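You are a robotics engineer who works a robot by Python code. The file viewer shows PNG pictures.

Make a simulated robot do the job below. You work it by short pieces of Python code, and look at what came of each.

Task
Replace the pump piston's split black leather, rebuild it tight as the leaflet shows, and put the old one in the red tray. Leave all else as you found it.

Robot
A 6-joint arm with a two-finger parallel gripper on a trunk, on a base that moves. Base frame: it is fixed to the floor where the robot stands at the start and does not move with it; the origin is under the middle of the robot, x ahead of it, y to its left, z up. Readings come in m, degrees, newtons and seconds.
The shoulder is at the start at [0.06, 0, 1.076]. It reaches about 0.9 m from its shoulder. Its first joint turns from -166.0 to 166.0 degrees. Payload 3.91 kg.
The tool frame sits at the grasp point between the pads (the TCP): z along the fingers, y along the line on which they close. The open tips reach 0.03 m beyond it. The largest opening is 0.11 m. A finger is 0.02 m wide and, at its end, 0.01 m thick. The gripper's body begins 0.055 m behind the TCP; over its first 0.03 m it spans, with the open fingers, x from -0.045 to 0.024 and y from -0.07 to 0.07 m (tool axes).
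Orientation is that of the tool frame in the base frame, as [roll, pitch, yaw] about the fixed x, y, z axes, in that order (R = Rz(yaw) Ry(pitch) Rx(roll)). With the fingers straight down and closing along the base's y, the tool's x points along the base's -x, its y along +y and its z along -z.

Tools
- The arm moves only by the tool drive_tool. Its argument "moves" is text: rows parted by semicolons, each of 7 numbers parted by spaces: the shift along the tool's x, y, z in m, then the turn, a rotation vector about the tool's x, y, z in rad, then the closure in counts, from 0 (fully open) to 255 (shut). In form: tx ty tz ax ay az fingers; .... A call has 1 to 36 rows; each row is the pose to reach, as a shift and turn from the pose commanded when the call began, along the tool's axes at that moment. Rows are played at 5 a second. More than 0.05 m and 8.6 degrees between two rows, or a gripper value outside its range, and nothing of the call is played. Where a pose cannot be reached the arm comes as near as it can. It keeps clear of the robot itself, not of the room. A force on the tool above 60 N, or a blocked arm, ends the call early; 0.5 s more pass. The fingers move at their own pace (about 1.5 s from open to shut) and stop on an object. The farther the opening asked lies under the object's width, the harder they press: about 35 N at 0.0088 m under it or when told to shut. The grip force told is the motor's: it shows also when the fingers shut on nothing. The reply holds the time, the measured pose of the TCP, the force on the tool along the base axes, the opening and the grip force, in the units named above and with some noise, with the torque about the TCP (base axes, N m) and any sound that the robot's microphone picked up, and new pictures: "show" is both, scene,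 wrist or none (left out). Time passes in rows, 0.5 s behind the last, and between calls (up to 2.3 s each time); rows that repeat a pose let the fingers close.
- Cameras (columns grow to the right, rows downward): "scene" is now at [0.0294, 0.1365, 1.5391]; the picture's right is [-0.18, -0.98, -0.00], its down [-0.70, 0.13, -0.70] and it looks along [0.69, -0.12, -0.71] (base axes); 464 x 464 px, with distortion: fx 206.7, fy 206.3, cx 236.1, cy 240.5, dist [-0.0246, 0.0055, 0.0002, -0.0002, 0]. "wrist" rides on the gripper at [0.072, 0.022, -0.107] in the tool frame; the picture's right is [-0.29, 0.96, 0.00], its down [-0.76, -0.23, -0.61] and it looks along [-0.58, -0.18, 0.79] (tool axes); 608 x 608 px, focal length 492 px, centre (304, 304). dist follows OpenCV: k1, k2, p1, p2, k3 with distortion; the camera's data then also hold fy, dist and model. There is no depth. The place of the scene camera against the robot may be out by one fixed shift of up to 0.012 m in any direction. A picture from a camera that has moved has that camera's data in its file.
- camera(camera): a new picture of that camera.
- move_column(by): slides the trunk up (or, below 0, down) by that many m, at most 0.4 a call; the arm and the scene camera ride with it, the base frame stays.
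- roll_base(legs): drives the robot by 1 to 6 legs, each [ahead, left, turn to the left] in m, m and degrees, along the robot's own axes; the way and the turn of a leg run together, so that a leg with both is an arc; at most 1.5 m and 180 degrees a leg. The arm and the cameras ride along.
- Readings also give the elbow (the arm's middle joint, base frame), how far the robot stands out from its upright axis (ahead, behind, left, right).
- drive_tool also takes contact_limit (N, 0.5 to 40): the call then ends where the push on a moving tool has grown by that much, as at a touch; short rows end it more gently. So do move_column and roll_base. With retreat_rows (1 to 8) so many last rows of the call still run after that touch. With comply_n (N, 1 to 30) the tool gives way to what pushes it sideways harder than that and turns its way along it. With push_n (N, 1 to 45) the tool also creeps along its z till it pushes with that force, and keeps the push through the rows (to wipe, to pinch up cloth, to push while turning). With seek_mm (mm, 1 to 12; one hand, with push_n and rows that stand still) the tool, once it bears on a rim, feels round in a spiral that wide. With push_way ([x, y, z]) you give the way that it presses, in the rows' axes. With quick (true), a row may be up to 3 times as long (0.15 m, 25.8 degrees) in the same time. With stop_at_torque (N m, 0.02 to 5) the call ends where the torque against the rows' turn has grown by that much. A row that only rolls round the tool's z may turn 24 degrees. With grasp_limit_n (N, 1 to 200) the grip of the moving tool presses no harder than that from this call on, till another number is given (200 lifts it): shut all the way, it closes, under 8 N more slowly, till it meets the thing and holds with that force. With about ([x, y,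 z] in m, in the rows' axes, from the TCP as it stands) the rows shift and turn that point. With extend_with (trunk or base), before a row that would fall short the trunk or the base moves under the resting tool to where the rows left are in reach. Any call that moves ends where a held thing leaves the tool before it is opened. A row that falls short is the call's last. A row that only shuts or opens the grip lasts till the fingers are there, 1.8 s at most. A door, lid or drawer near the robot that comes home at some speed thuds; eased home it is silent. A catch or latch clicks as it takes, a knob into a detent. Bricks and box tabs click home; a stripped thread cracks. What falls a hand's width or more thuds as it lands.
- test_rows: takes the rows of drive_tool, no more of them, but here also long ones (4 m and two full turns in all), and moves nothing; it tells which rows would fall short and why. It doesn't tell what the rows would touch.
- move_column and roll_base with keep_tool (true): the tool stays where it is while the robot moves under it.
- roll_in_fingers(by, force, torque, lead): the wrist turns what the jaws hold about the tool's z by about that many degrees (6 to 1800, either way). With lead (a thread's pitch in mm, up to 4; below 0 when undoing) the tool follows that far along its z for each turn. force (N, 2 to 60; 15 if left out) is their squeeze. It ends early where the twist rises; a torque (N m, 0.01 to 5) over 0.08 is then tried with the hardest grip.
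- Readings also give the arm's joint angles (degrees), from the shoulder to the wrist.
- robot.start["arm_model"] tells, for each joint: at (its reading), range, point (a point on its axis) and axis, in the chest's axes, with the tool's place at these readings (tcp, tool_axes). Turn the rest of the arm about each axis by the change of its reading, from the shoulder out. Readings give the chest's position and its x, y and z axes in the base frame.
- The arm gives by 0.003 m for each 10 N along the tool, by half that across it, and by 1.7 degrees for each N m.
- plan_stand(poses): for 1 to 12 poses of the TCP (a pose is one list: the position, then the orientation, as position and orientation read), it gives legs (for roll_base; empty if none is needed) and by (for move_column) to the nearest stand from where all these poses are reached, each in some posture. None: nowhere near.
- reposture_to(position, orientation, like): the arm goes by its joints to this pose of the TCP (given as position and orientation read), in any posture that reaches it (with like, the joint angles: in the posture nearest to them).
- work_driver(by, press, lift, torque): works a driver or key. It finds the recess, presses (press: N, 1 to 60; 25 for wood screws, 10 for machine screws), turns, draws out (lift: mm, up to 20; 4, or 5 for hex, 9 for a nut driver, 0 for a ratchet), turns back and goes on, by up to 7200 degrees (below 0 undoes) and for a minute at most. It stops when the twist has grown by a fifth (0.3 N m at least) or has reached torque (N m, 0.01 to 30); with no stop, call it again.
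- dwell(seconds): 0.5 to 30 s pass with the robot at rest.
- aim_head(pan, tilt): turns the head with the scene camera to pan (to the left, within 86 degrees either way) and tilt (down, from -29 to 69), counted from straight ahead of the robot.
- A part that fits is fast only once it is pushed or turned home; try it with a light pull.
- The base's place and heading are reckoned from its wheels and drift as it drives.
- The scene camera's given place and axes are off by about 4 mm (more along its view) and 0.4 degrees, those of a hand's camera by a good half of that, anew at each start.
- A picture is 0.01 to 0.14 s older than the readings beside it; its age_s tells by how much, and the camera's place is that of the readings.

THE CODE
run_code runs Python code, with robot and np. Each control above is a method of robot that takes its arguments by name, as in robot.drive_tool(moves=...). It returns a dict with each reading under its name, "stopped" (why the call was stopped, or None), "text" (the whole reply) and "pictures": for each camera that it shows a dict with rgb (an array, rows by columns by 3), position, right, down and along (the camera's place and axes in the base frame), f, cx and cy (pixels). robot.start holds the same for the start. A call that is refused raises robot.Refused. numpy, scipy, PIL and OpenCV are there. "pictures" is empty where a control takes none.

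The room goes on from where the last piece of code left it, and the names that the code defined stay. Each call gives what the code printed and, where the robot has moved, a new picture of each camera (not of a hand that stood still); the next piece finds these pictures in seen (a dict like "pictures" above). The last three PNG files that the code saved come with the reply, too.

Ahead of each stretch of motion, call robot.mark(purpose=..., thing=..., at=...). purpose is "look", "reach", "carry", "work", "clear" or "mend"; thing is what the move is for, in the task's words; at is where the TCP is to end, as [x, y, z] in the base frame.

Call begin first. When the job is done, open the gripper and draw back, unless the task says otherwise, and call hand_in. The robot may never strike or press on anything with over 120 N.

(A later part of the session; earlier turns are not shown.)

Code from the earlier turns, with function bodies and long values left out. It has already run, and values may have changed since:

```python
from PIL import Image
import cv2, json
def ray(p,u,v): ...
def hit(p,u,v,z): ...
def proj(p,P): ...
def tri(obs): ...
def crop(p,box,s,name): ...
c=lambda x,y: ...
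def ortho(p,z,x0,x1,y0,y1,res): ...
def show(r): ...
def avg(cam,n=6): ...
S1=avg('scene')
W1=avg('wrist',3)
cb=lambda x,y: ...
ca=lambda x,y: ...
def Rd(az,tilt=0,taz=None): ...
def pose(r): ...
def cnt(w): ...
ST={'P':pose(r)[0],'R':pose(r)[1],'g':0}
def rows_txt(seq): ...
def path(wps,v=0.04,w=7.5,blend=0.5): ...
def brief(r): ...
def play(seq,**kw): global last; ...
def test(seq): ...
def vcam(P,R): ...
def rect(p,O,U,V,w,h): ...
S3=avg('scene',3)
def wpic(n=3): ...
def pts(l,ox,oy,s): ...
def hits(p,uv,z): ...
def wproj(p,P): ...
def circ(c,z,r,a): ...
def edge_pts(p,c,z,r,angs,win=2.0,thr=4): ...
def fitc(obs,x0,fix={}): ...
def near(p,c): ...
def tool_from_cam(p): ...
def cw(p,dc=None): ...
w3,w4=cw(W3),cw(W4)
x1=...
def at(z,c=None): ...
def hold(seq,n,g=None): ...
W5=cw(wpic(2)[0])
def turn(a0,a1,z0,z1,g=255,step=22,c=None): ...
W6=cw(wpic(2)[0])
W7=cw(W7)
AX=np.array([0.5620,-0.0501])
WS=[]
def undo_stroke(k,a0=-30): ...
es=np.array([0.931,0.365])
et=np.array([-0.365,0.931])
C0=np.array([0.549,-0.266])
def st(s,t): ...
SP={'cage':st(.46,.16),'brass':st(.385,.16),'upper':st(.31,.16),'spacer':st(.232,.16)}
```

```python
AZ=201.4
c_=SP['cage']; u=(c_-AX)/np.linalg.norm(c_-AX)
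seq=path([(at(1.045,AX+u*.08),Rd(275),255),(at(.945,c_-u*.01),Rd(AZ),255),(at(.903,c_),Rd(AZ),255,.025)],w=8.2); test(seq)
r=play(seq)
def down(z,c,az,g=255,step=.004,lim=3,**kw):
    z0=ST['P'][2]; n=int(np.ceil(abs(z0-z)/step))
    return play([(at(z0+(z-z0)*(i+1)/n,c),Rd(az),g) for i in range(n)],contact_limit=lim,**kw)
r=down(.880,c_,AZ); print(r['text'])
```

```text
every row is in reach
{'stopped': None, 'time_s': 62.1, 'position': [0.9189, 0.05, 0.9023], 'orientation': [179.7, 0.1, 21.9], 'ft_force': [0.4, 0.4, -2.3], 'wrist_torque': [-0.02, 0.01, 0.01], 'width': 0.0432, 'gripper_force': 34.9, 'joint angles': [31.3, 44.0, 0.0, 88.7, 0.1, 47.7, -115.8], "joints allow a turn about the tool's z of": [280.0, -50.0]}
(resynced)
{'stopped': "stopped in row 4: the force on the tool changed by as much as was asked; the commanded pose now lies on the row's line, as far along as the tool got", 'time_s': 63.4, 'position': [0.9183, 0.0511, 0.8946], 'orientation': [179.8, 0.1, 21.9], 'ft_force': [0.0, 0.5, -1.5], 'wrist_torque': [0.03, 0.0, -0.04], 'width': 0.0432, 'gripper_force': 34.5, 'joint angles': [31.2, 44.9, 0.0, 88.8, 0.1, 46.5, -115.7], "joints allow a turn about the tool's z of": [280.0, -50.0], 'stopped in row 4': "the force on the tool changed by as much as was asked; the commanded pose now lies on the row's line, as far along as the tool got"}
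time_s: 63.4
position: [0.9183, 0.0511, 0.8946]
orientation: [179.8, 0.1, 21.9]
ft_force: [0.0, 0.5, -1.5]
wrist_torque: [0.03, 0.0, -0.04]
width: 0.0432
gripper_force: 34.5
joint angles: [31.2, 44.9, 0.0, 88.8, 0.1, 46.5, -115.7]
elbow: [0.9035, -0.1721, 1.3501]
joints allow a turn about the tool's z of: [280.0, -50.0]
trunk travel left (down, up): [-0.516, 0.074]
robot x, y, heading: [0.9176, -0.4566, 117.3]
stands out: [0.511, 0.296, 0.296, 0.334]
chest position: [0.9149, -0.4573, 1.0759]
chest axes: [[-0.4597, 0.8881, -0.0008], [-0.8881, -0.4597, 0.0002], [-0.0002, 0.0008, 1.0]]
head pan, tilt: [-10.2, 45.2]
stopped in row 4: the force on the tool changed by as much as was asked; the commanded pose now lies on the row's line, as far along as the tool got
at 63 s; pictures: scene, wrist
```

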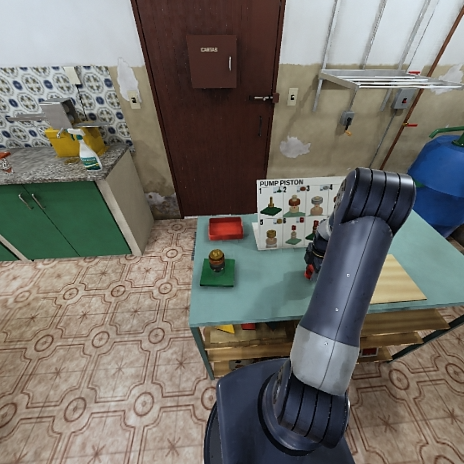

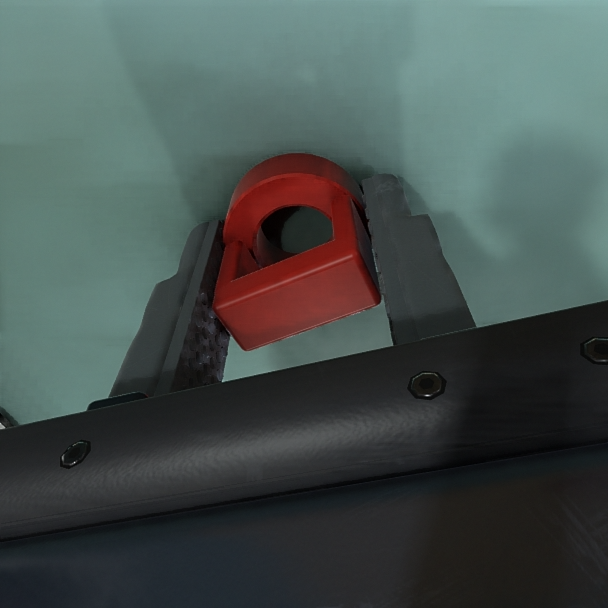

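```python
wc=cw(seen['wrist']); print(wc['P'])
ST['P']=at((wc['P'][2]+r['position'][2])/2,c_); ST['R']=Rd(AZ)
ZP={'cage':ST['P'][2]}; REF={'cage':wc}
def down(z,c,az,g=255,step=.004,lim=3,**kw):
    P0=ST['P'].copy(); z0=P0[2]; n=int(np.ceil(abs(z0-z)/step))
    r=play([(at(z0+(z-z0)*(i+1)/n,c),Rd(az),g) for i in range(n)],contact_limit=lim,show='wrist',**kw)
    if r['stopped']:
        ST['P']=at((cw(r['pictures']['wrist'])['P'][2]+r['position'][2])/2,c); ST['R']=Rd(az); print('touch at',ST['P'])
    return r
V=[w3,w4,W5,W6,W7]+WS
for _ in range(2):
    x2,e=fitc([(p,edge_pts(p,x1,x1[2],x1[3],near(p,x1)+np.arange(-90,91,4),win=3.5)) for p in V],x1);print('leather inner rim',x2,e)
def overlay(p,cs,box,s,name):
    im=np.array(Image.fromarray(p['rgb']).crop(box).resize(((box[2]-box[0])*s,(box[3]-box[1])*s),Image.LANCZOS))
    for c,z,rr in cs:
        for q in wproj(p,circ(c,z,rr,np.arange(0,360,6))): cv2.circle(im,(int((q[0]+.5-box[0])*s),int((q[1]+.5-box[1])*s)),2,(0,255,255),-1)
    Image.fromarray(im).save(name)
overlay(W5,[(x2,x2[2],.029),(x2,.954,.029),(x2,.917,.029),(x2,.936,.029),(x2,.981,.024)],(200,50,400,250),6,'a.png')
```

```text
[0.9175 0.0504 0.8947]
leather inner rim [ 0.5617 -0.0503  0.9675  0.0264] 0.328
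leather inner rim [ 0.5617 -0.0503  0.9675  0.0264] 0.328
at 63 s; pictures: a.png
```

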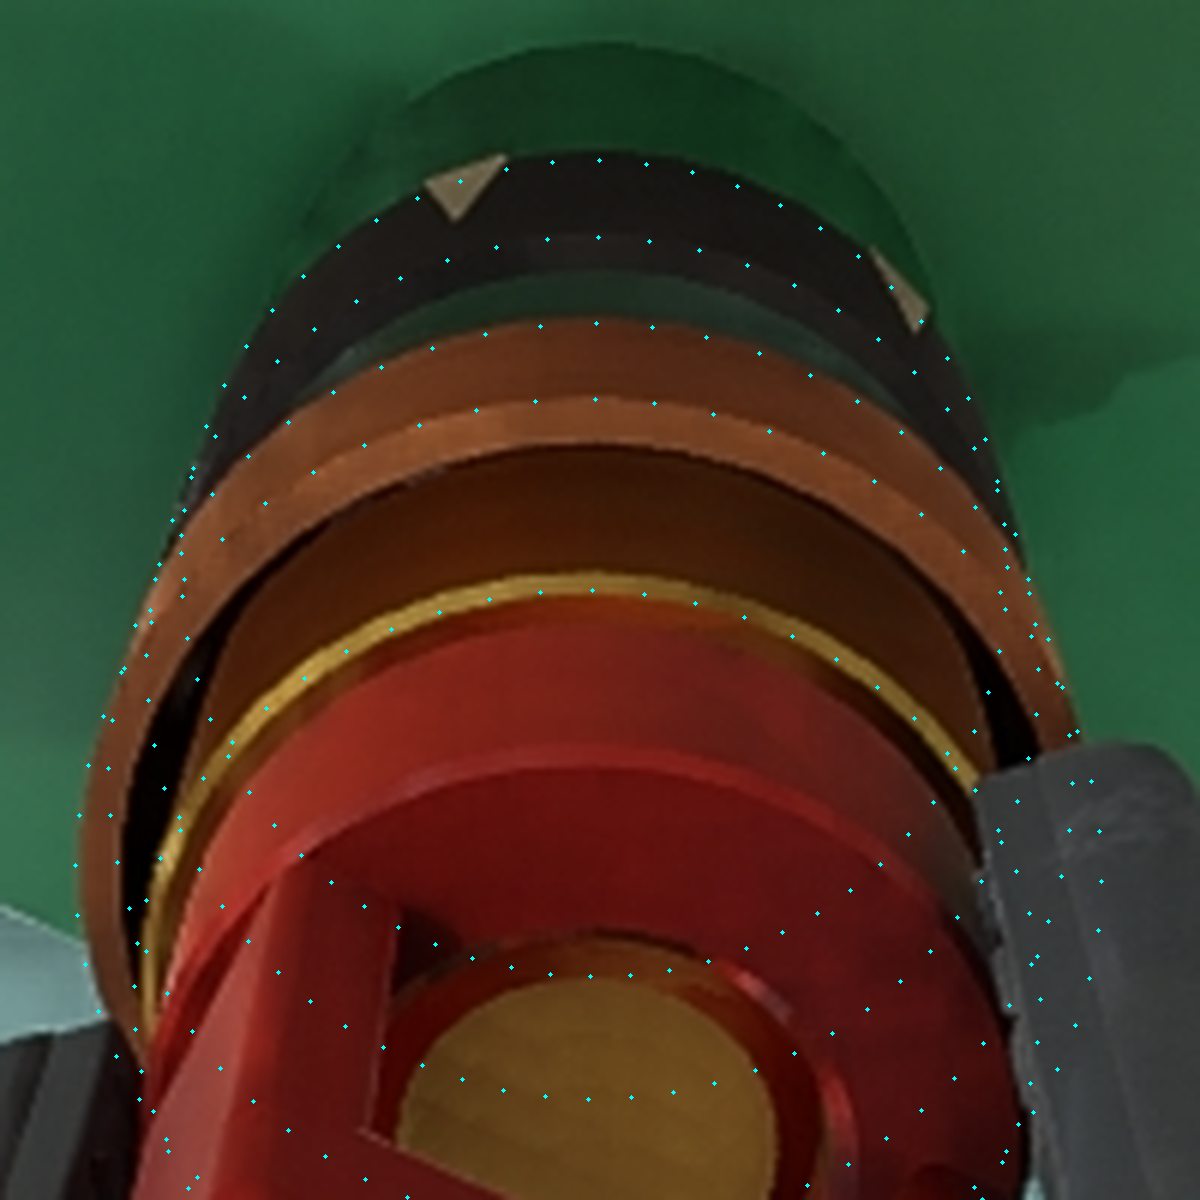

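```python
AX=np.array([0.5618,-0.0503])
def leave_and_reach(thing,c,z,wopen,w2,rise=.035,ztop=1.04):
    P0=ST['P'].copy(); g=cnt(wopen); u=(c-P0[:2]); L=np.linalg.norm(u); u/=L
    robot.mark(purpose='reach',thing=thing,at=at(z,c).tolist())
    first=[(P0,ST['R'],g)]; ST['g']=g
    seq=first+path([(P0+[0,0,rise],Rd(AZ),g,.025),(at(ztop,c-u*min(.07,L*.5)),Rd(AZ),cnt(w2),.045),(at(ztop,c),Rd(AZ),cnt(w2),.035),(at(z,c),Rd(AZ),cnt(w2),.02)])
    r=play(hold(seq,1),show='wrist'); return cw(r['pictures']['wrist'])
w=leave_and_reach('brass ring of the pump piston',AX,1.0008,.062,.068,rise=.055); print(w['P']); Wb=w
crop(w,(170,50,430,310),4,'a.png')
```

```text
{'stopped': None, 'time_s': 68.0, 'position': [0.5624, -0.0504, 1.0025], 'orientation': [179.8, 0.2, 21.3], 'ft_force': [0.2, 0.0, 0.2], 'wrist_torque': [0.04, 0.02, 0.01], 'width': 0.0682, 'gripper_force': 0.0, 'joint angles': [-14.9, 36.8, 0.0, 79.8, 0.3, 63.4, -69.1], "joints allow a turn about the tool's z of": [240.0, -100.0]}
[ 0.5634 -0.0518  1.0011]
at 68 s; pictures: scene, wrist, a.png
```

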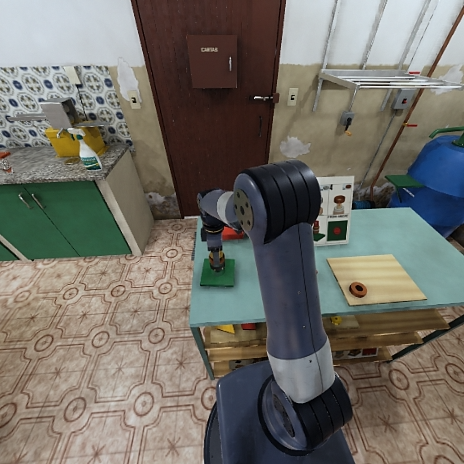

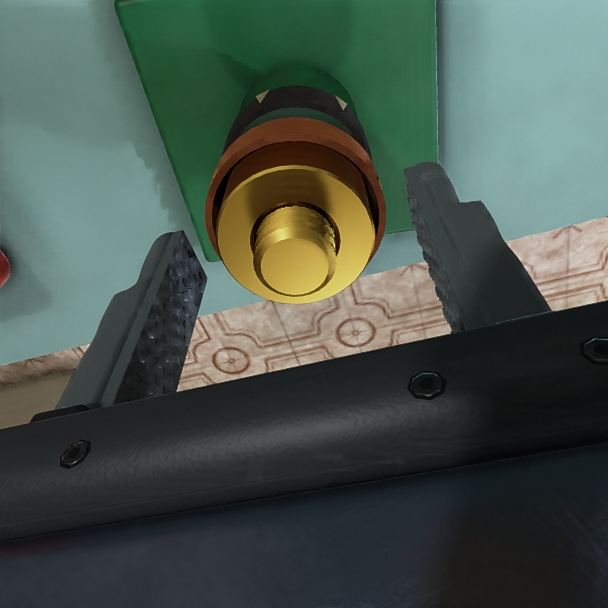

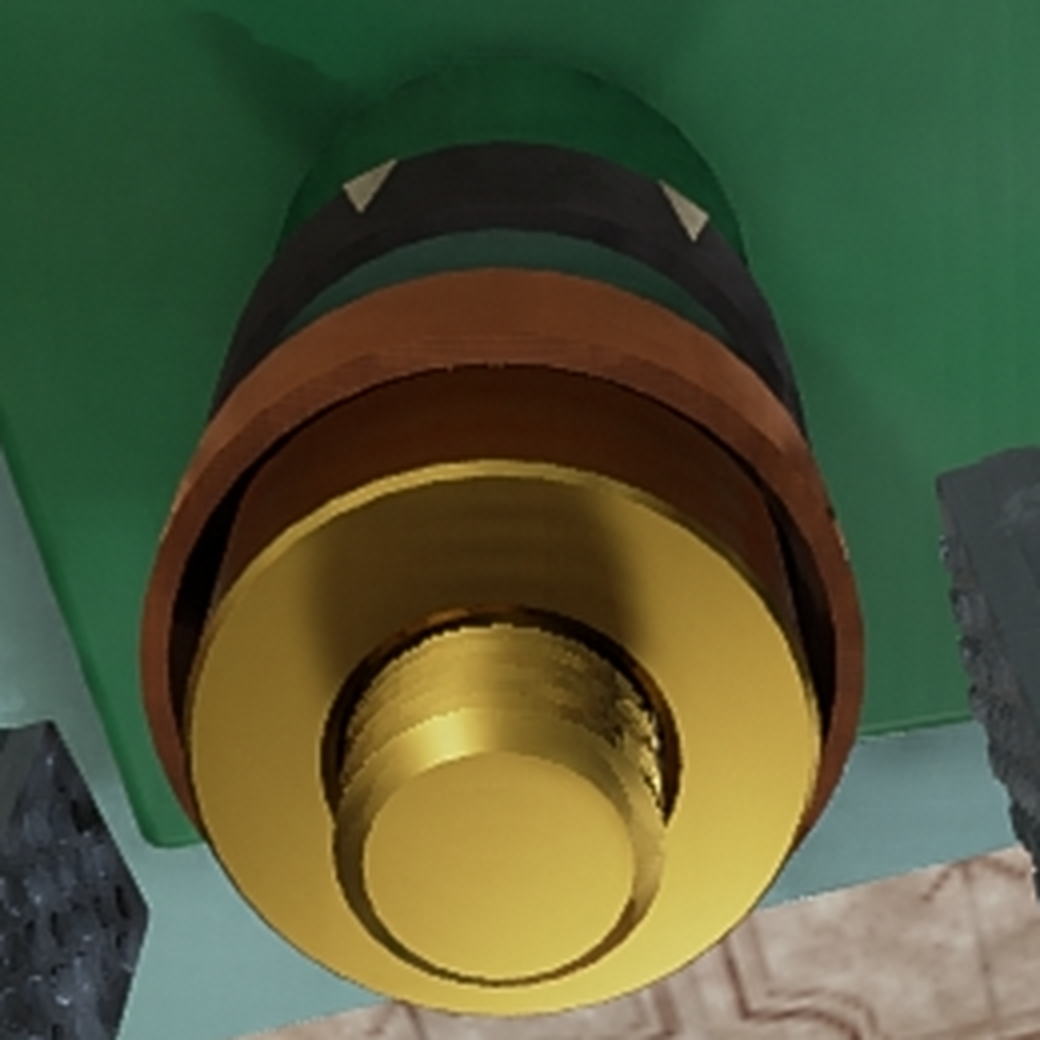

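```python
def fit1(p,x0,angs,fix,win=2.5,it=3):
    x=np.array(x0,float)
    for _ in range(it): x,e=fitc([(p,edge_pts(p,x,x[2],x[3],near(p,x)+np.array(angs),win=win))],x,fix)
    return x,e
tp=pts([(363,870),(400,785),(495,751),(590,785),(632,865),(590,950),(495,981),(400,950)],170,50,4)
for z in(.991,.993): print('stem top',fitc([(w,tp)],[*AX,z,.0096],{'z':z}))
bp=pts([(186,740),(280,540),(500,459),(720,540),(822,740),(730,940),(500,1017),(280,935)],170,50,4)
xb,e=fitc([(w,bp)],[*AX,.98,.024],{'z':.979}); print('brass',fit1(w,xb,np.arange(0,360,5),{'z':.979}), 'tool axis', w['P']+w['R'][:,2]*.025)
robot.mark(purpose='reach',thing='brass ring of the pump piston',at=ST['P'].tolist())
r=play([(ST['P'],ST['R'],255)],show='wrist'); REF['brass0']=cw(r['pictures']['wrist'])
if .045<r['width']<.051:
    robot.mark(purpose='carry',thing='brass ring of the pump piston',at=at(.906,SP['brass']).tolist())
    r=down(1.05,AX,AZ,step=.005,lim=10)
```

```text
stem top (array([ 0.5615, -0.0507,  0.991 ,  0.0097]), 0.028)
stem top (array([ 0.5628, -0.0506,  0.993 ,  0.0095]), 0.028)
brass (array([ 0.5632, -0.0507,  0.979 ,  0.0237]), 0.088) tool axis [ 0.5634 -0.0519  0.9761]
{'stopped': None, 'time_s': 69.2, 'position': [0.5633, -0.0494, 1.0019], 'orientation': [179.7, 0.1, 21.3], 'ft_force': [-0.5, 1.8, 0.5], 'mean force': [-0.28, 0.39, -0.12], 'wrist_torque': [0.01, 0.04, -0.03], 'width': 0.0473, 'gripper_force': 35.1, 'joint angles': [-14.9, 36.8, 0.0, 79.7, 0.3, 63.6, -69.1], "joints allow a turn about the tool's z of": [240.0, -100.0]}
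{'stopped': None, 'time_s': 71.6, 'position': [0.5613, -0.0504, 1.0517], 'orientation': [179.7, 0.1, 21.3], 'ft_force': [0.7, 0.1, -3.1], 'wrist_torque': [-0.01, 0.0, 0.03], 'width': 0.0473, 'gripper_force': 35.2, 'joint angles': [-15.0, 33.3, 0.0, 75.9, 0.3, 70.9, -69.0], "joints allow a turn about the tool's z of": [240.0, -100.0]}
at 72 s; pictures: scene, wrist
```

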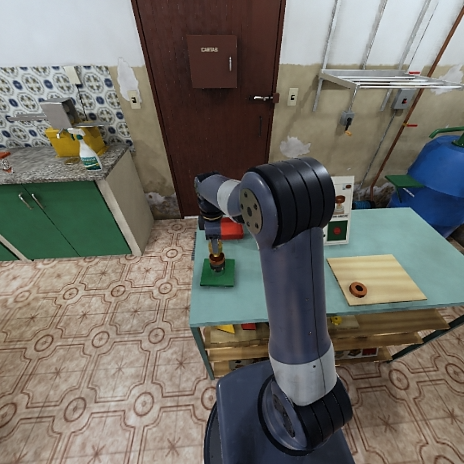

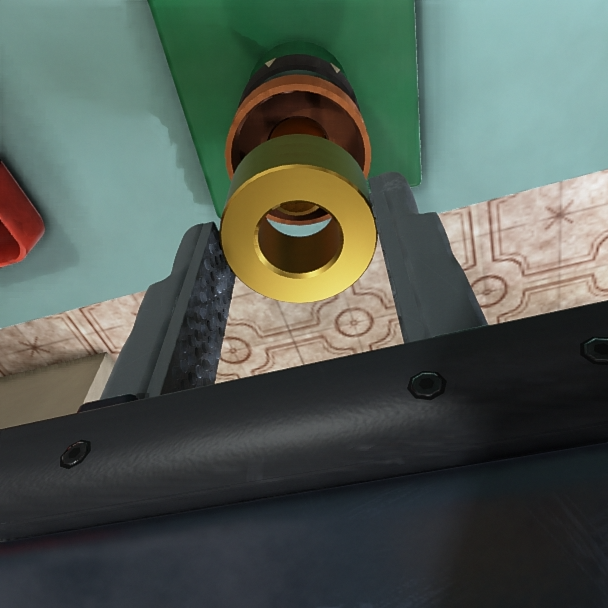

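```python
w=cw(seen['wrist']); REF['brass_up']=w
xb,e=fit1(w,[*w['P'][:2],w['P'][2]-.022,.0237],np.arange(0,360,5),{'z':w['P'][2]-.022},win=5); print(xb-np.r_[w['P'],0],e)
hb=w['P'][2]-fitc([(w,[(300,134)])],xb,{'x':xb[0],'y':xb[1],'r':.0237})[0][2]; print('bottom below tcp',hb)
def carry_down(c,zt,margin=.007):
    P0=ST['P'].copy(); u=(c-P0[:2]); L=np.linalg.norm(u); u/=L
    seq=path([(at(P0[2]+.003,P0[:2]+u*.085),Rd(AZ),255),(at(zt+.05,c-u*.005),Rd(AZ),255),(at(zt+margin,c),Rd(AZ),255,.025)])
    play(seq); return down(zt-.006,c,AZ,step=.003)
r=carry_down(SP['brass'],.860+max(hb,.046)+.001)
```

```text
[ 0.0002  0.0001 -0.022   0.0235] 0.223
bottom below tcp 0.04627775933641676
{'stopped': None, 'time_s': 75.0, 'position': [0.8486, 0.0239, 0.9149], 'orientation': [179.7, 0.1, 21.3], 'ft_force': [0.9, -0.7, -2.4], 'wrist_torque': [-0.01, 0.02, 0.01], 'width': 0.0473, 'gripper_force': 34.7, 'joint angles': [22.1, 39.7, 0.0, 94.2, 0.1, 46.4, -106.1], "joints allow a turn about the tool's z of": [280.0, -60.0]}
(resynced)
{'stopped': "stopped in row 4: the force on the tool changed by as much as was asked; the commanded pose now lies on the row's line, as far along as the tool got", 'time_s': 76.4, 'position': [0.8479, 0.0239, 0.9084], 'orientation': [179.7, 0.1, 21.3], 'ft_force': [-0.1, 0.5, -1.8], 'wrist_torque': [0.03, 0.02, 0.0], 'width': 0.0473, 'gripper_force': 34.6, 'joint angles': [22.1, 40.5, 0.0, 94.3, 0.1, 45.5, -106.0], "joints allow a turn about the tool's z of": [280.0, -60.0], 'stopped in row 4': "the force on the tool changed by as much as was asked; the commanded pose now lies on the row's line, as far along as the tool got"}
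touch at [0.849  0.0235 0.9076]
at 76 s; pictures: scene, wrist
```

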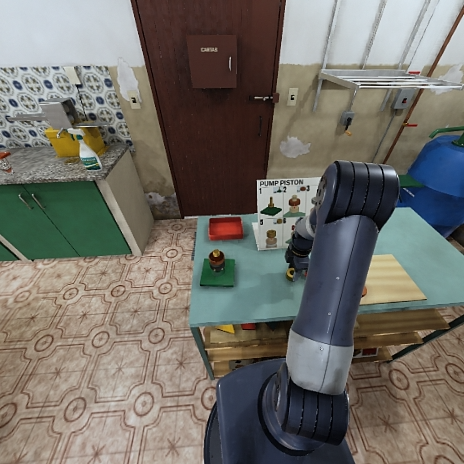

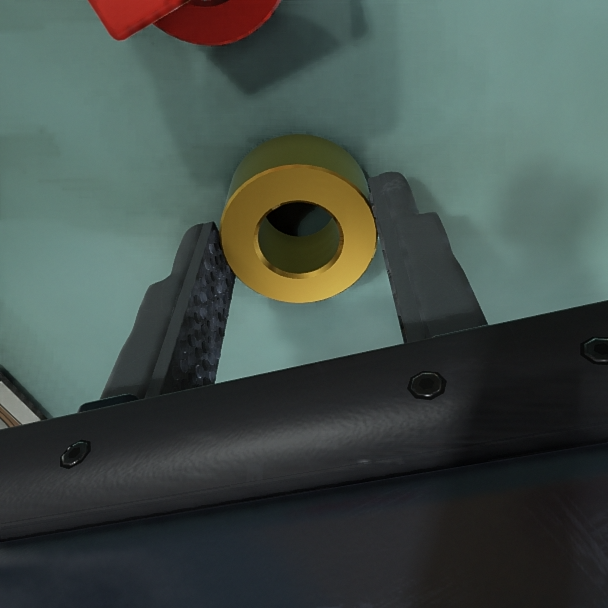

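```python
ZP['brass']=ST['P'][2]; REF['brass']=cw(seen['wrist'])
w=leave_and_reach('upper leather of the pump piston',AX,.985,.064,.076); print(w['P']); Wu=w
print(fit1(w,[*AX,.9675,.0264],np.arange(0,360,5),{'z':.9675},win=4))
crop(w,(170,50,430,330),4,'a.png')
```

```text
{'stopped': None, 'time_s': 80.9, 'position': [0.5626, -0.0511, 0.9855], 'orientation': [-179.9, 0.1, 21.6], 'ft_force': [0.1, 0.0, -0.2], 'wrist_torque': [0.04, 0.01, -0.02], 'width': 0.0764, 'gripper_force': 0.1, 'joint angles': [-15.1, 38.1, 0.0, 80.9, 0.2, 60.9, -69.1], "joints allow a turn about the tool's z of": [240.0, -100.0]}
[ 0.5621 -0.0503  0.9849]
(array([ 0.5616, -0.0495,  0.9675,  0.0276]), 0.264)
at 81 s; pictures: scene, wrist, a.png
```

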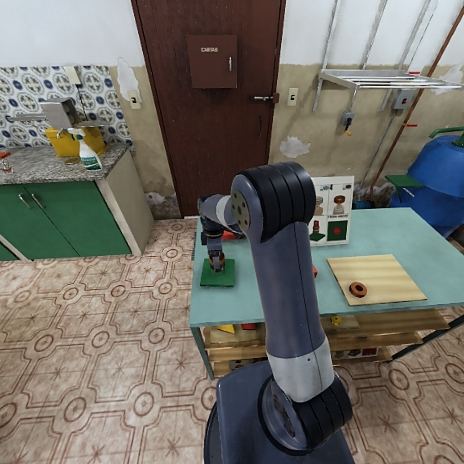

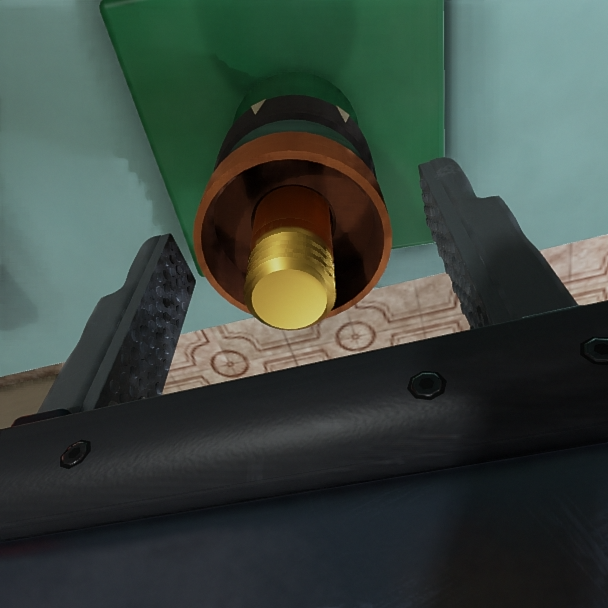

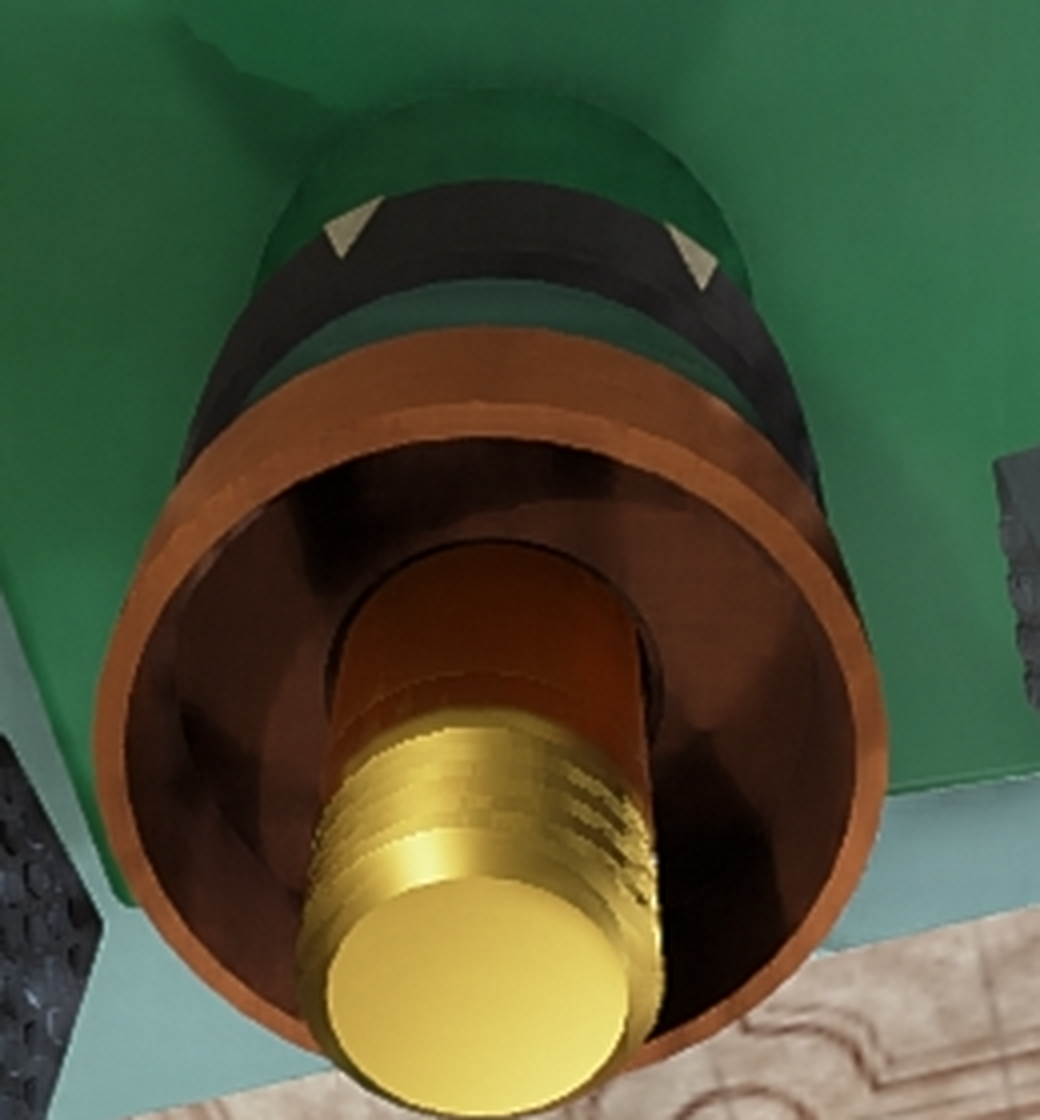

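```python
def grip(thing,lim):
    robot.mark(purpose='reach',thing=thing,at=ST['P'].tolist())
    return play([(ST['P'],ST['R'],255)],show='wrist',grasp_limit_n=lim)
r=grip('upper leather of the pump piston',16); REF['upper0']=cw(r['pictures']['wrist'])
if .054<r['width']<.061:
    robot.mark(purpose='carry',thing='upper leather of the pump piston',at=at(.893,SP['upper']).tolist())
    r=down(1.038,AX,AZ,step=.005,lim=8)
```

```text
{'stopped': None, 'time_s': 82.8, 'position': [0.5618, -0.0491, 0.9852], 'orientation': [179.9, -0.1, 21.6], 'ft_force': [-0.2, 0.7, 1.0], 'mean force': [-0.12, 0.27, 0.09], 'wrist_torque': [0.04, 0.04, 0.02], 'width': 0.0565, 'gripper_force': 16.8, 'joint angles': [-15.2, 38.3, 0.0, 80.6, 0.0, 61.2, -69.0], "joints allow a turn about the tool's z of": [240.0, -100.0]}
{'stopped': None, 'time_s': 85.5, 'position': [0.561, -0.0499, 1.0389], 'orientation': [179.8, -0.2, 21.6], 'ft_force': [0.8, -0.5, -0.1], 'wrist_torque': [-0.01, 0.04, 0.0], 'width': 0.0565, 'gripper_force': 17.2, 'joint angles': [-15.2, 34.0, 0.0, 77.1, -0.1, 69.1, -68.9], "joints allow a turn about the tool's z of": [240.0, -100.0]}
at 85 s; pictures: scene, wrist
```

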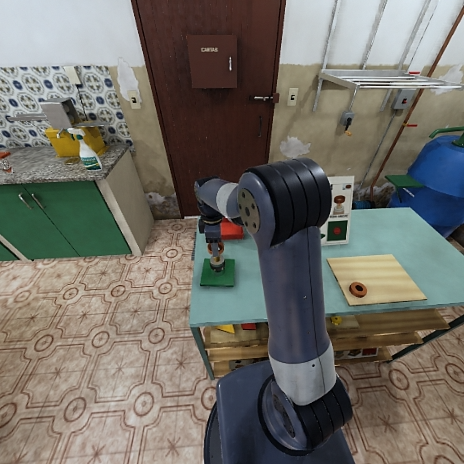

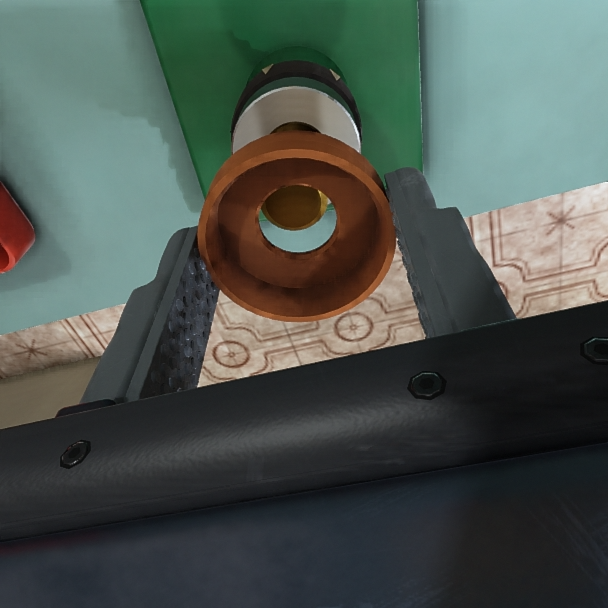

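```python
REF['upper_up']=cw(seen['wrist'])
r=carry_down(SP['upper'],.8955)
```

```text
{'stopped': None, 'time_s': 88.0, 'position': [0.7807, -0.0037, 0.9028], 'orientation': [179.8, -0.1, 21.6], 'ft_force': [-0.1, -0.1, 0.6], 'wrist_torque': [-0.02, 0.03, 0.01], 'width': 0.0565, 'gripper_force': 17.2, 'joint angles': [12.4, 39.5, 0.0, 97.5, -0.2, 43.0, -96.5], "joints allow a turn about the tool's z of": [270.0, -70.0]}
(resynced)
{'stopped': "stopped in row 5: the force on the tool changed by as much as was asked; the commanded pose now lies on the row's line, as far along as the tool got", 'time_s': 89.5, 'position': [0.7785, -0.0036, 0.896], 'orientation': [179.8, -0.1, 21.6], 'ft_force': [-1.0, 0.1, 0.7], 'wrist_torque': [0.04, -0.02, -0.01], 'width': 0.0565, 'gripper_force': 17.3, 'joint angles': [12.1, 40.6, 0.0, 97.5, -0.2, 42.1, -96.2], "joints allow a turn about the tool's z of": [270.0, -70.0], 'stopped in row 5': "the force on the tool changed by as much as was asked; the commanded pose now lies on the row's line, as far along as the tool got"}
touch at [ 0.7792 -0.0039  0.8959]
at 89 s; pictures: scene, wrist
```

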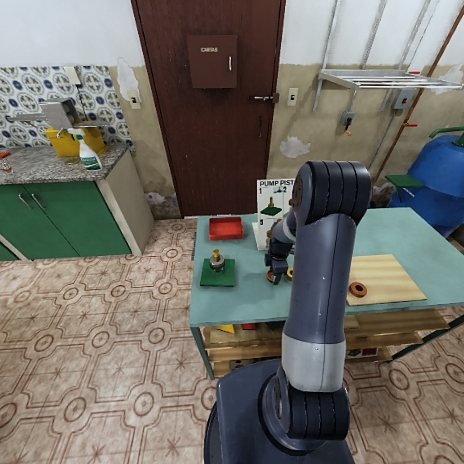

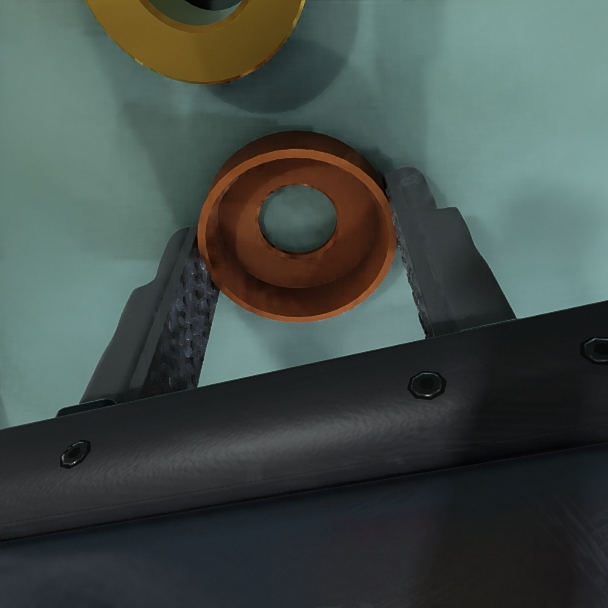

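```python
ZP['upper']=ST['P'][2]; REF['upper']=cw(seen['wrist'])
w=leave_and_reach('spacer of the pump piston',AX,.9678,.072,.074); print(w['P']); Wsp=w
crop(w,(170,50,430,370),4,'a.png')
```

```text
{'stopped': None, 'time_s': 93.4, 'position': [0.5614, -0.051, 0.9671], 'orientation': [179.8, 0.2, 21.6], 'ft_force': [0.0, -0.2, -1.0], 'wrist_torque': [-0.02, -0.02, 0.0], 'width': 0.0747, 'gripper_force': 0.0, 'joint angles': [-15.2, 39.9, 0.0, 81.6, 0.3, 58.6, -69.2], "joints allow a turn about the tool's z of": [240.0, -100.0]}
[ 0.5613 -0.0519  0.9672]
at 93 s; pictures: scene, wrist, a.png
```

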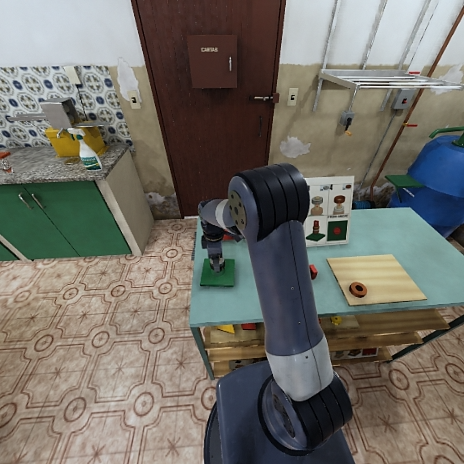

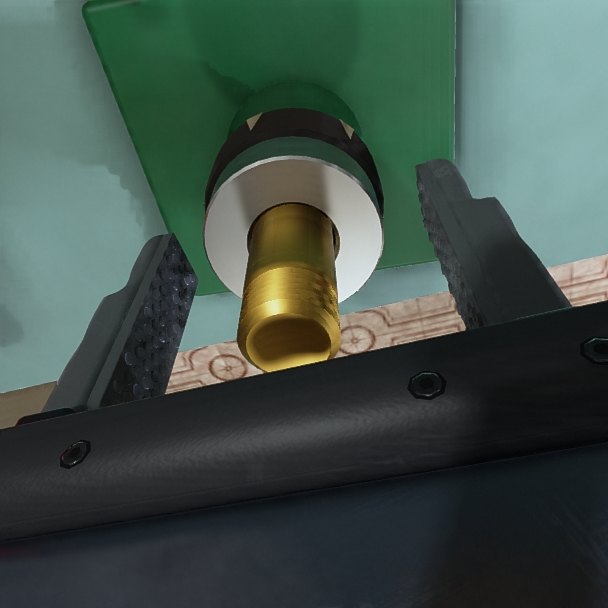

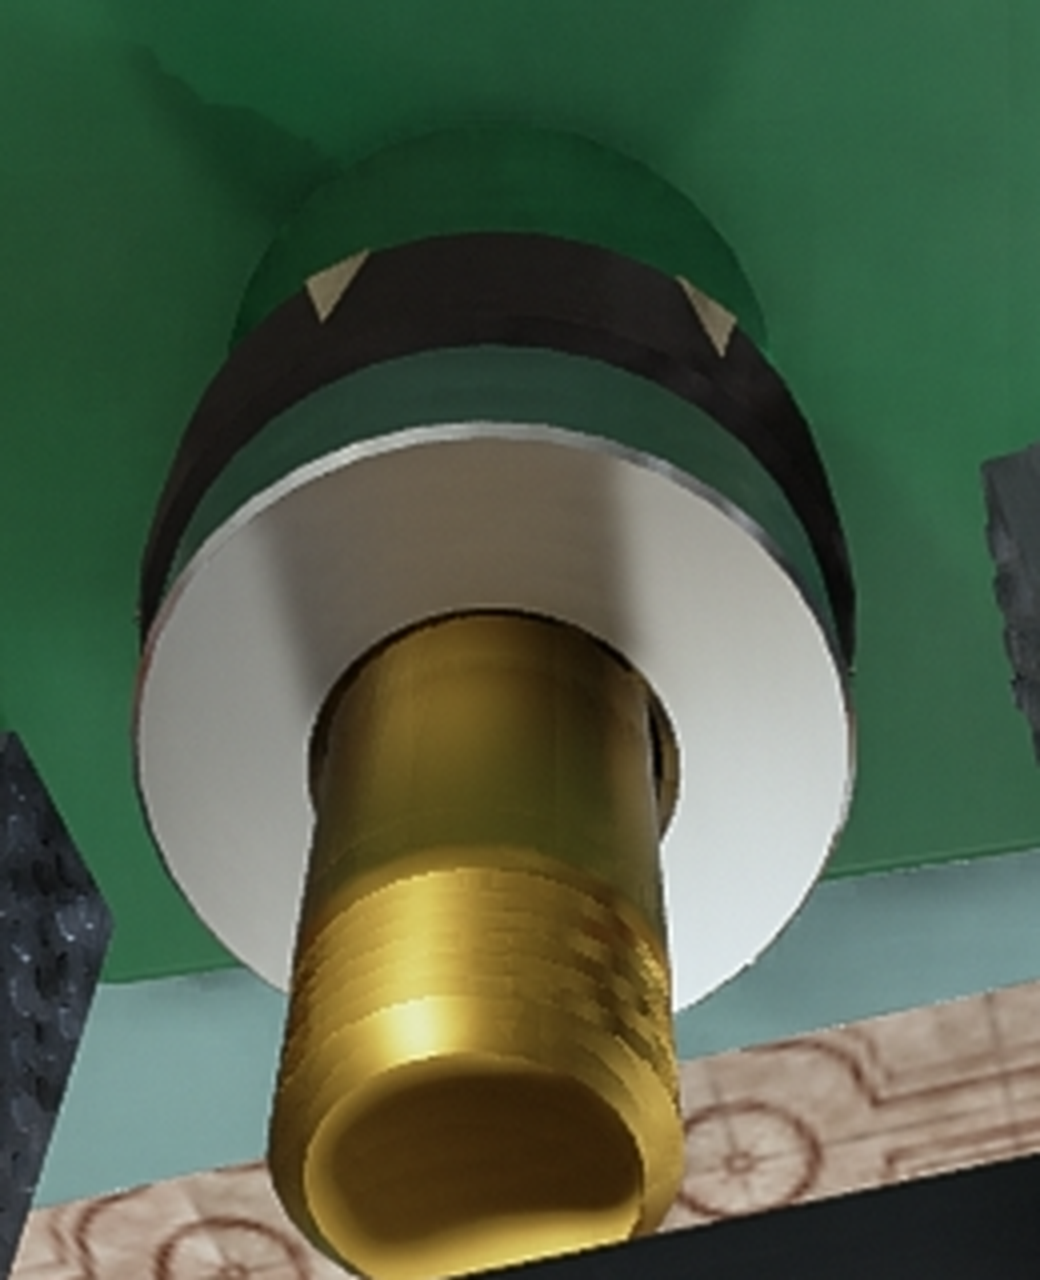

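```python
sp=pts([(136,740),(230,530),(490,421),(750,520),(855,740),(800,910),(200,915)],170,50,4)
xs,e=fitc([(w,sp)],[*AX,.95,.027],{'z':.9492}); print(xs,e,xs[:3]-w['P'])
print('bottom',fitc([(w,pts([(490,345)],170,50,4))],xs,{'x':xs[0],'y':xs[1],'r':xs[3]}))
print('black bottom',fitc([(w,pts([(490,232)],170,50,4))],xs,{'x':xs[0],'y':xs[1],'r':.029}))
r=grip('spacer of the pump piston',30); REF['spacer0']=cw(r['pictures']['wrist'])
if .050<r['width']<.0555:
    robot.mark(purpose='carry',thing='spacer of the pump piston',at=at(.894,SP['spacer']).tolist())
    r=down(1.038,AX,AZ,step=.005,lim=10)
```

```text
[ 0.5627 -0.0505  0.9492  0.0261] 0.044 [ 0.0014  0.0013 -0.018 ]
bottom (array([ 0.5627, -0.0505,  0.9338,  0.0261]), 0.0)
black bottom (array([ 0.5627, -0.0505,  0.7126,  0.029 ]), 0.0)
{'stopped': None, 'time_s': 94.6, 'position': [0.5596, -0.0507, 0.9679], 'orientation': [179.8, 0.1, 21.6], 'ft_force': [0.0, 1.8, 2.3], 'mean force': [-0.44, 0.52, 0.77], 'wrist_torque': [0.02, -0.01, 0.03], 'width': 0.0521, 'gripper_force': 26.9, 'joint angles': [-15.3, 40.0, 0.0, 81.3, 0.2, 58.8, -69.1], "joints allow a turn about the tool's z of": [240.0, -100.0]}
{'stopped': None, 'time_s': 98.0, 'position': [0.562, -0.0499, 1.0386], 'orientation': [179.7, 0.1, 21.6], 'ft_force': [0.0, -0.2, 0.7], 'wrist_torque': [-0.02, 0.0, -0.02], 'width': 0.0518, 'gripper_force': 26.9, 'joint angles': [-15.1, 34.0, 0.0, 77.2, 0.1, 68.9, -69.2], "joints allow a turn about the tool's z of": [240.0, -100.0]}
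at 98 s; pictures: scene, wrist
```

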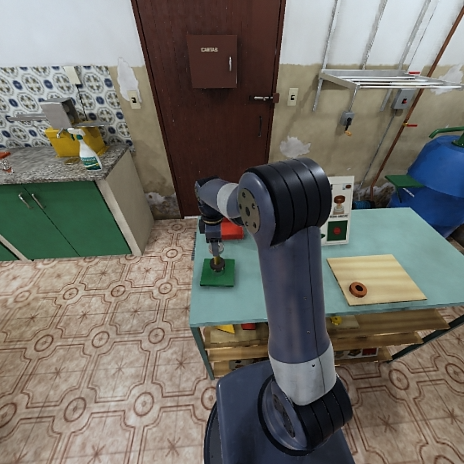

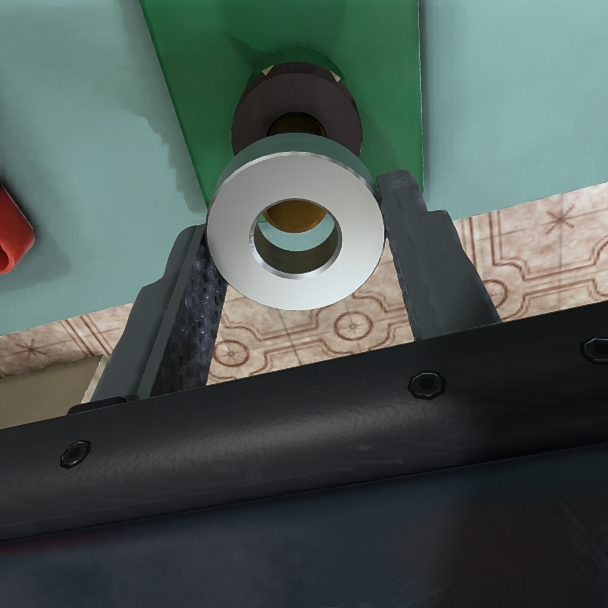

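```python
REF['spacer_up']=cw(seen['wrist'])
r=carry_down(SP['spacer'],.8945)
if r['stopped'] and abs(ST['P'][2]-.8945)<.003:
    ZP['spacer']=ST['P'][2]; REF['spacer']=cw(r['pictures']['wrist'])
    AX=np.array([0.5621,-0.0498])
    w=leave_and_reach('split black leather',AX,.949,.068,.078); print(w['P']); Wk=w
    crop(w,(170,50,430,370),4,'a.png')
```

```text
{'stopped': None, 'time_s': 100.9, 'position': [0.7046, -0.0321, 0.9006], 'orientation': [179.7, 0.1, 21.6], 'ft_force': [-0.6, 0.2, -1.2], 'wrist_torque': [0.02, 0.01, -0.02], 'width': 0.0518, 'gripper_force': 26.6, 'joint angles': [1.4, 39.9, 0.0, 97.7, 0.1, 42.6, -85.7], "joints allow a turn about the tool's z of": [250.0, -80.0]}
(resynced)
{'stopped': "stopped in row 4: the force on the tool changed by as much as was asked; the commanded pose now lies on the row's line, as far along as the tool got", 'time_s': 102.2, 'position': [0.7056, -0.033, 0.8938], 'orientation': [179.7, 0.1, 21.6], 'ft_force': [0.1, 0.5, -0.1], 'wrist_torque': [-0.03, 0.0, 0.0], 'width': 0.0518, 'gripper_force': 27.0, 'joint angles': [1.4, 40.6, 0.0, 97.9, 0.1, 41.6, -85.7], "joints allow a turn about the tool's z of": [250.0, -80.0], 'stopped in row 4': "the force on the tool changed by as much as was asked; the commanded pose now lies on the row's line, as far along as the tool got"}
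touch at [ 0.7066 -0.0324  0.8936]
{'stopped': None, 'time_s': 105.8, 'position': [0.561, -0.0505, 0.9498], 'orientation': [179.7, 0.0, 21.6], 'ft_force': [1.0, -0.1, 0.0], 'wrist_torque': [0.0, 0.02, -0.02], 'width': 0.077, 'gripper_force': 0.1, 'joint angles': [-15.2, 41.6, 0.0, 82.1, 0.0, 56.4, -69.0], "joints allow a turn about the tool's z of": [240.0, -100.0]}
[ 0.5614 -0.0524  0.9502]
at 106 s; pictures: scene, wrist, a.png
```

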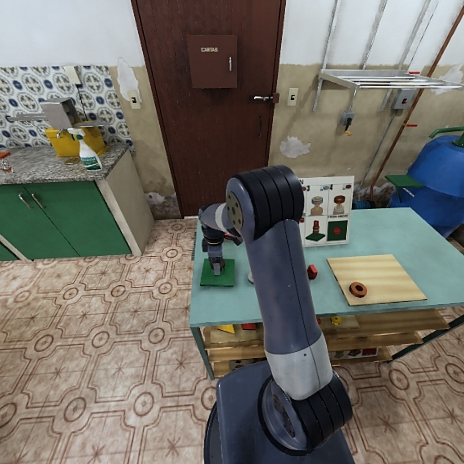

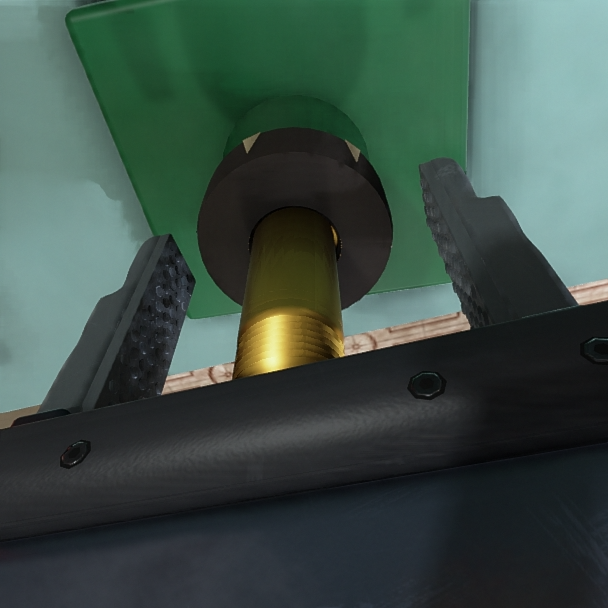

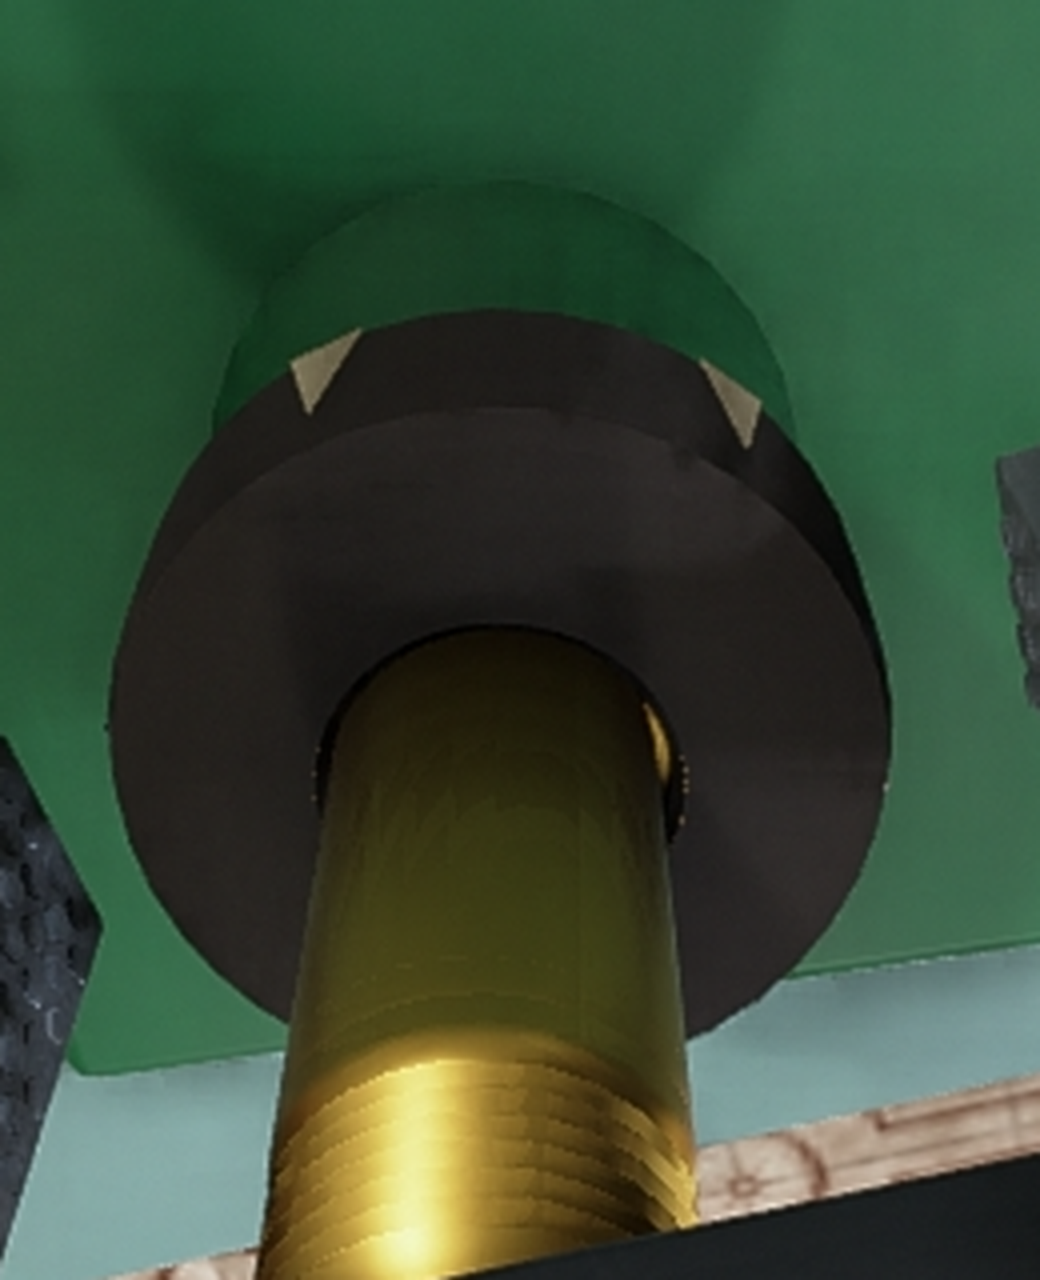

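```python
kp=pts([(110,740),(190,520),(490,406),(790,520),(891,740),(830,930),(170,915)],170,50,4)
xk,e=fitc([(w,kp)],[*AX,.95,.027],{'z':.934}); print(xk,e,xk[:3]-w['P'])
r=grip('split black leather',16); REF['black0']=cw(r['pictures']['wrist'])
if .054<r['width']<.061:
    robot.mark(purpose='carry',thing='split black leather',at=[0.52,0.19,0.9])
    r=down(1.038,AX,AZ,step=.005,lim=10); REF['black_up']=cw(r['pictures']['wrist'])
print('near bottom',hits(w3,[(260,325),(428,282)],.86))
for z in(.89,.90,.91):
    q=np.array([hit(S1,*cb(*a),z) for a in[(292,160),(672,145),(700,350),(288,365)]]); print(z,q[:,:2].round(3).tolist(),q.mean(0),hits(w3,[(257,350),(437,303)],z)[:,:2].round(3).tolist())
```

```text
[ 0.5631 -0.0514  0.934   0.028 ] 0.095 [ 0.0017  0.001  -0.0162]
{'stopped': None, 'time_s': 107.3, 'position': [0.5606, -0.0503, 0.9501], 'orientation': [180.0, 0.0, 21.6], 'ft_force': [0.2, 1.4, 1.0], 'mean force': [0.15, 0.55, 0.04], 'wrist_torque': [0.0, 0.01, 0.01], 'width': 0.0571, 'gripper_force': 13.8, 'joint angles': [-15.3, 41.6, 0.0, 82.3, 0.0, 56.1, -68.9], "joints allow a turn about the tool's z of": [240.0, -100.0]}
{'stopped': None, 'time_s': 111.3, 'position': [0.5609, -0.0507, 1.0394], 'orientation': [180.0, 0.0, 21.6], 'ft_force': [-0.3, -0.1, -0.2], 'wrist_torque': [0.01, -0.01, 0.03], 'width': 0.0571, 'gripper_force': 13.7, 'joint angles': [-15.2, 33.9, 0.0, 77.2, 0.0, 68.9, -69.1], "joints allow a turn about the tool's z of": [240.0, -100.0]}
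near bottom [[0.6008 0.1706 0.86  ]
 [0.4544 0.1191 0.86  ]]
0.89 [[0.413, 0.231], [0.56, 0.287], [0.606, 0.171], [0.459, 0.116]] [0.5095 0.2013 0.89  ] [[0.601, 0.174], [0.453, 0.119]]
0.9 [[0.419, 0.22], [0.564, 0.275], [0.608, 0.16], [0.464, 0.107]] [0.5136 0.1906 0.9   ] [[0.6, 0.165], [0.457, 0.111]]
0.91 [[0.424, 0.209], [0.567, 0.263], [0.611, 0.15], [0.469, 0.098]] [0.5178 0.1798 0.91  ] [[0.599, 0.155], [0.46, 0.104]]
at 111 s; pictures: scene, wrist
```

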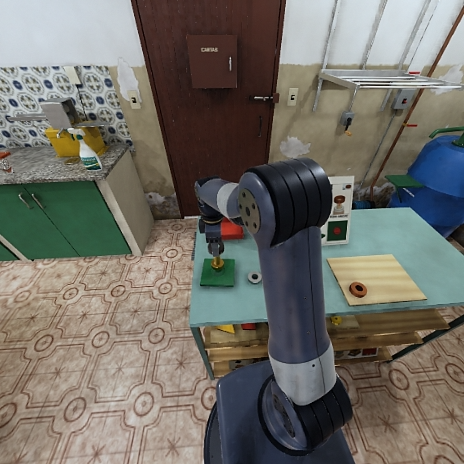

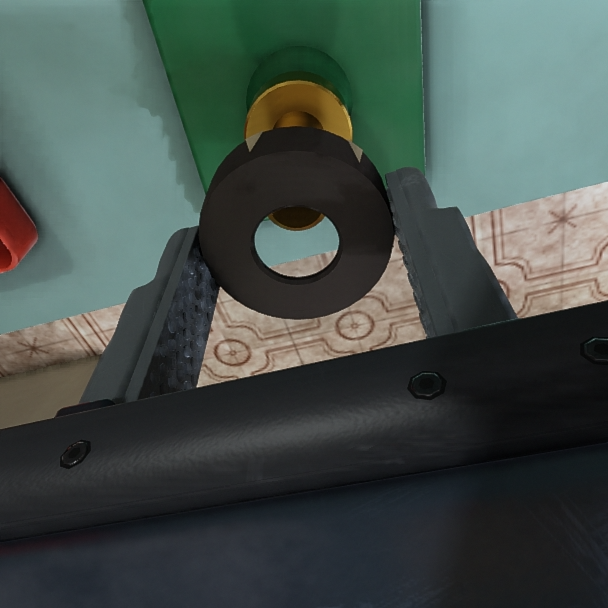

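```python
TC=np.array([0.513,0.186])
for tl in(0,8,12):
    Rt=Rd(111,tl)
    seq=path([(at(1.04,AX+(TC-AX)*.35),Rd(170),255),(at(.95,TC-et*.004),Rt,255),(at(.912,TC),Rt,255,.025)],w=8.2); print(tl,len(seq)); test(seq+[(at(.895,TC),Rt,255)])
w1=cw(W1)
np_=pts([(160,500),(240,310),(460,238),(700,340),(806,570),(740,770),(520,848),(270,750)],150,95,7)
print(fitc([(w1,np_)],[1.1,.02,.88,.028],{'r':.0283})); print(hit(S3,358,288,.88))
for z in(.878,.882,.886): print(fitc([(w1,np_)],[1.1,.02,.88,.028],{'z':z}))
```

```text
0 15
every row is in reach
8 15
every row is in reach
12 15
every row is in reach
(array([1.0907, 0.0215, 0.8836, 0.0283]), 0.128)
[1.0883 0.0263 0.88  ]
(array([1.0913, 0.024 , 0.878 , 0.0288]), 0.127)
(array([1.0909, 0.0222, 0.882 , 0.0285]), 0.126)
(array([1.0904, 0.0204, 0.886 , 0.0281]), 0.125)
at 111 s; pictures: scene, wrist
```

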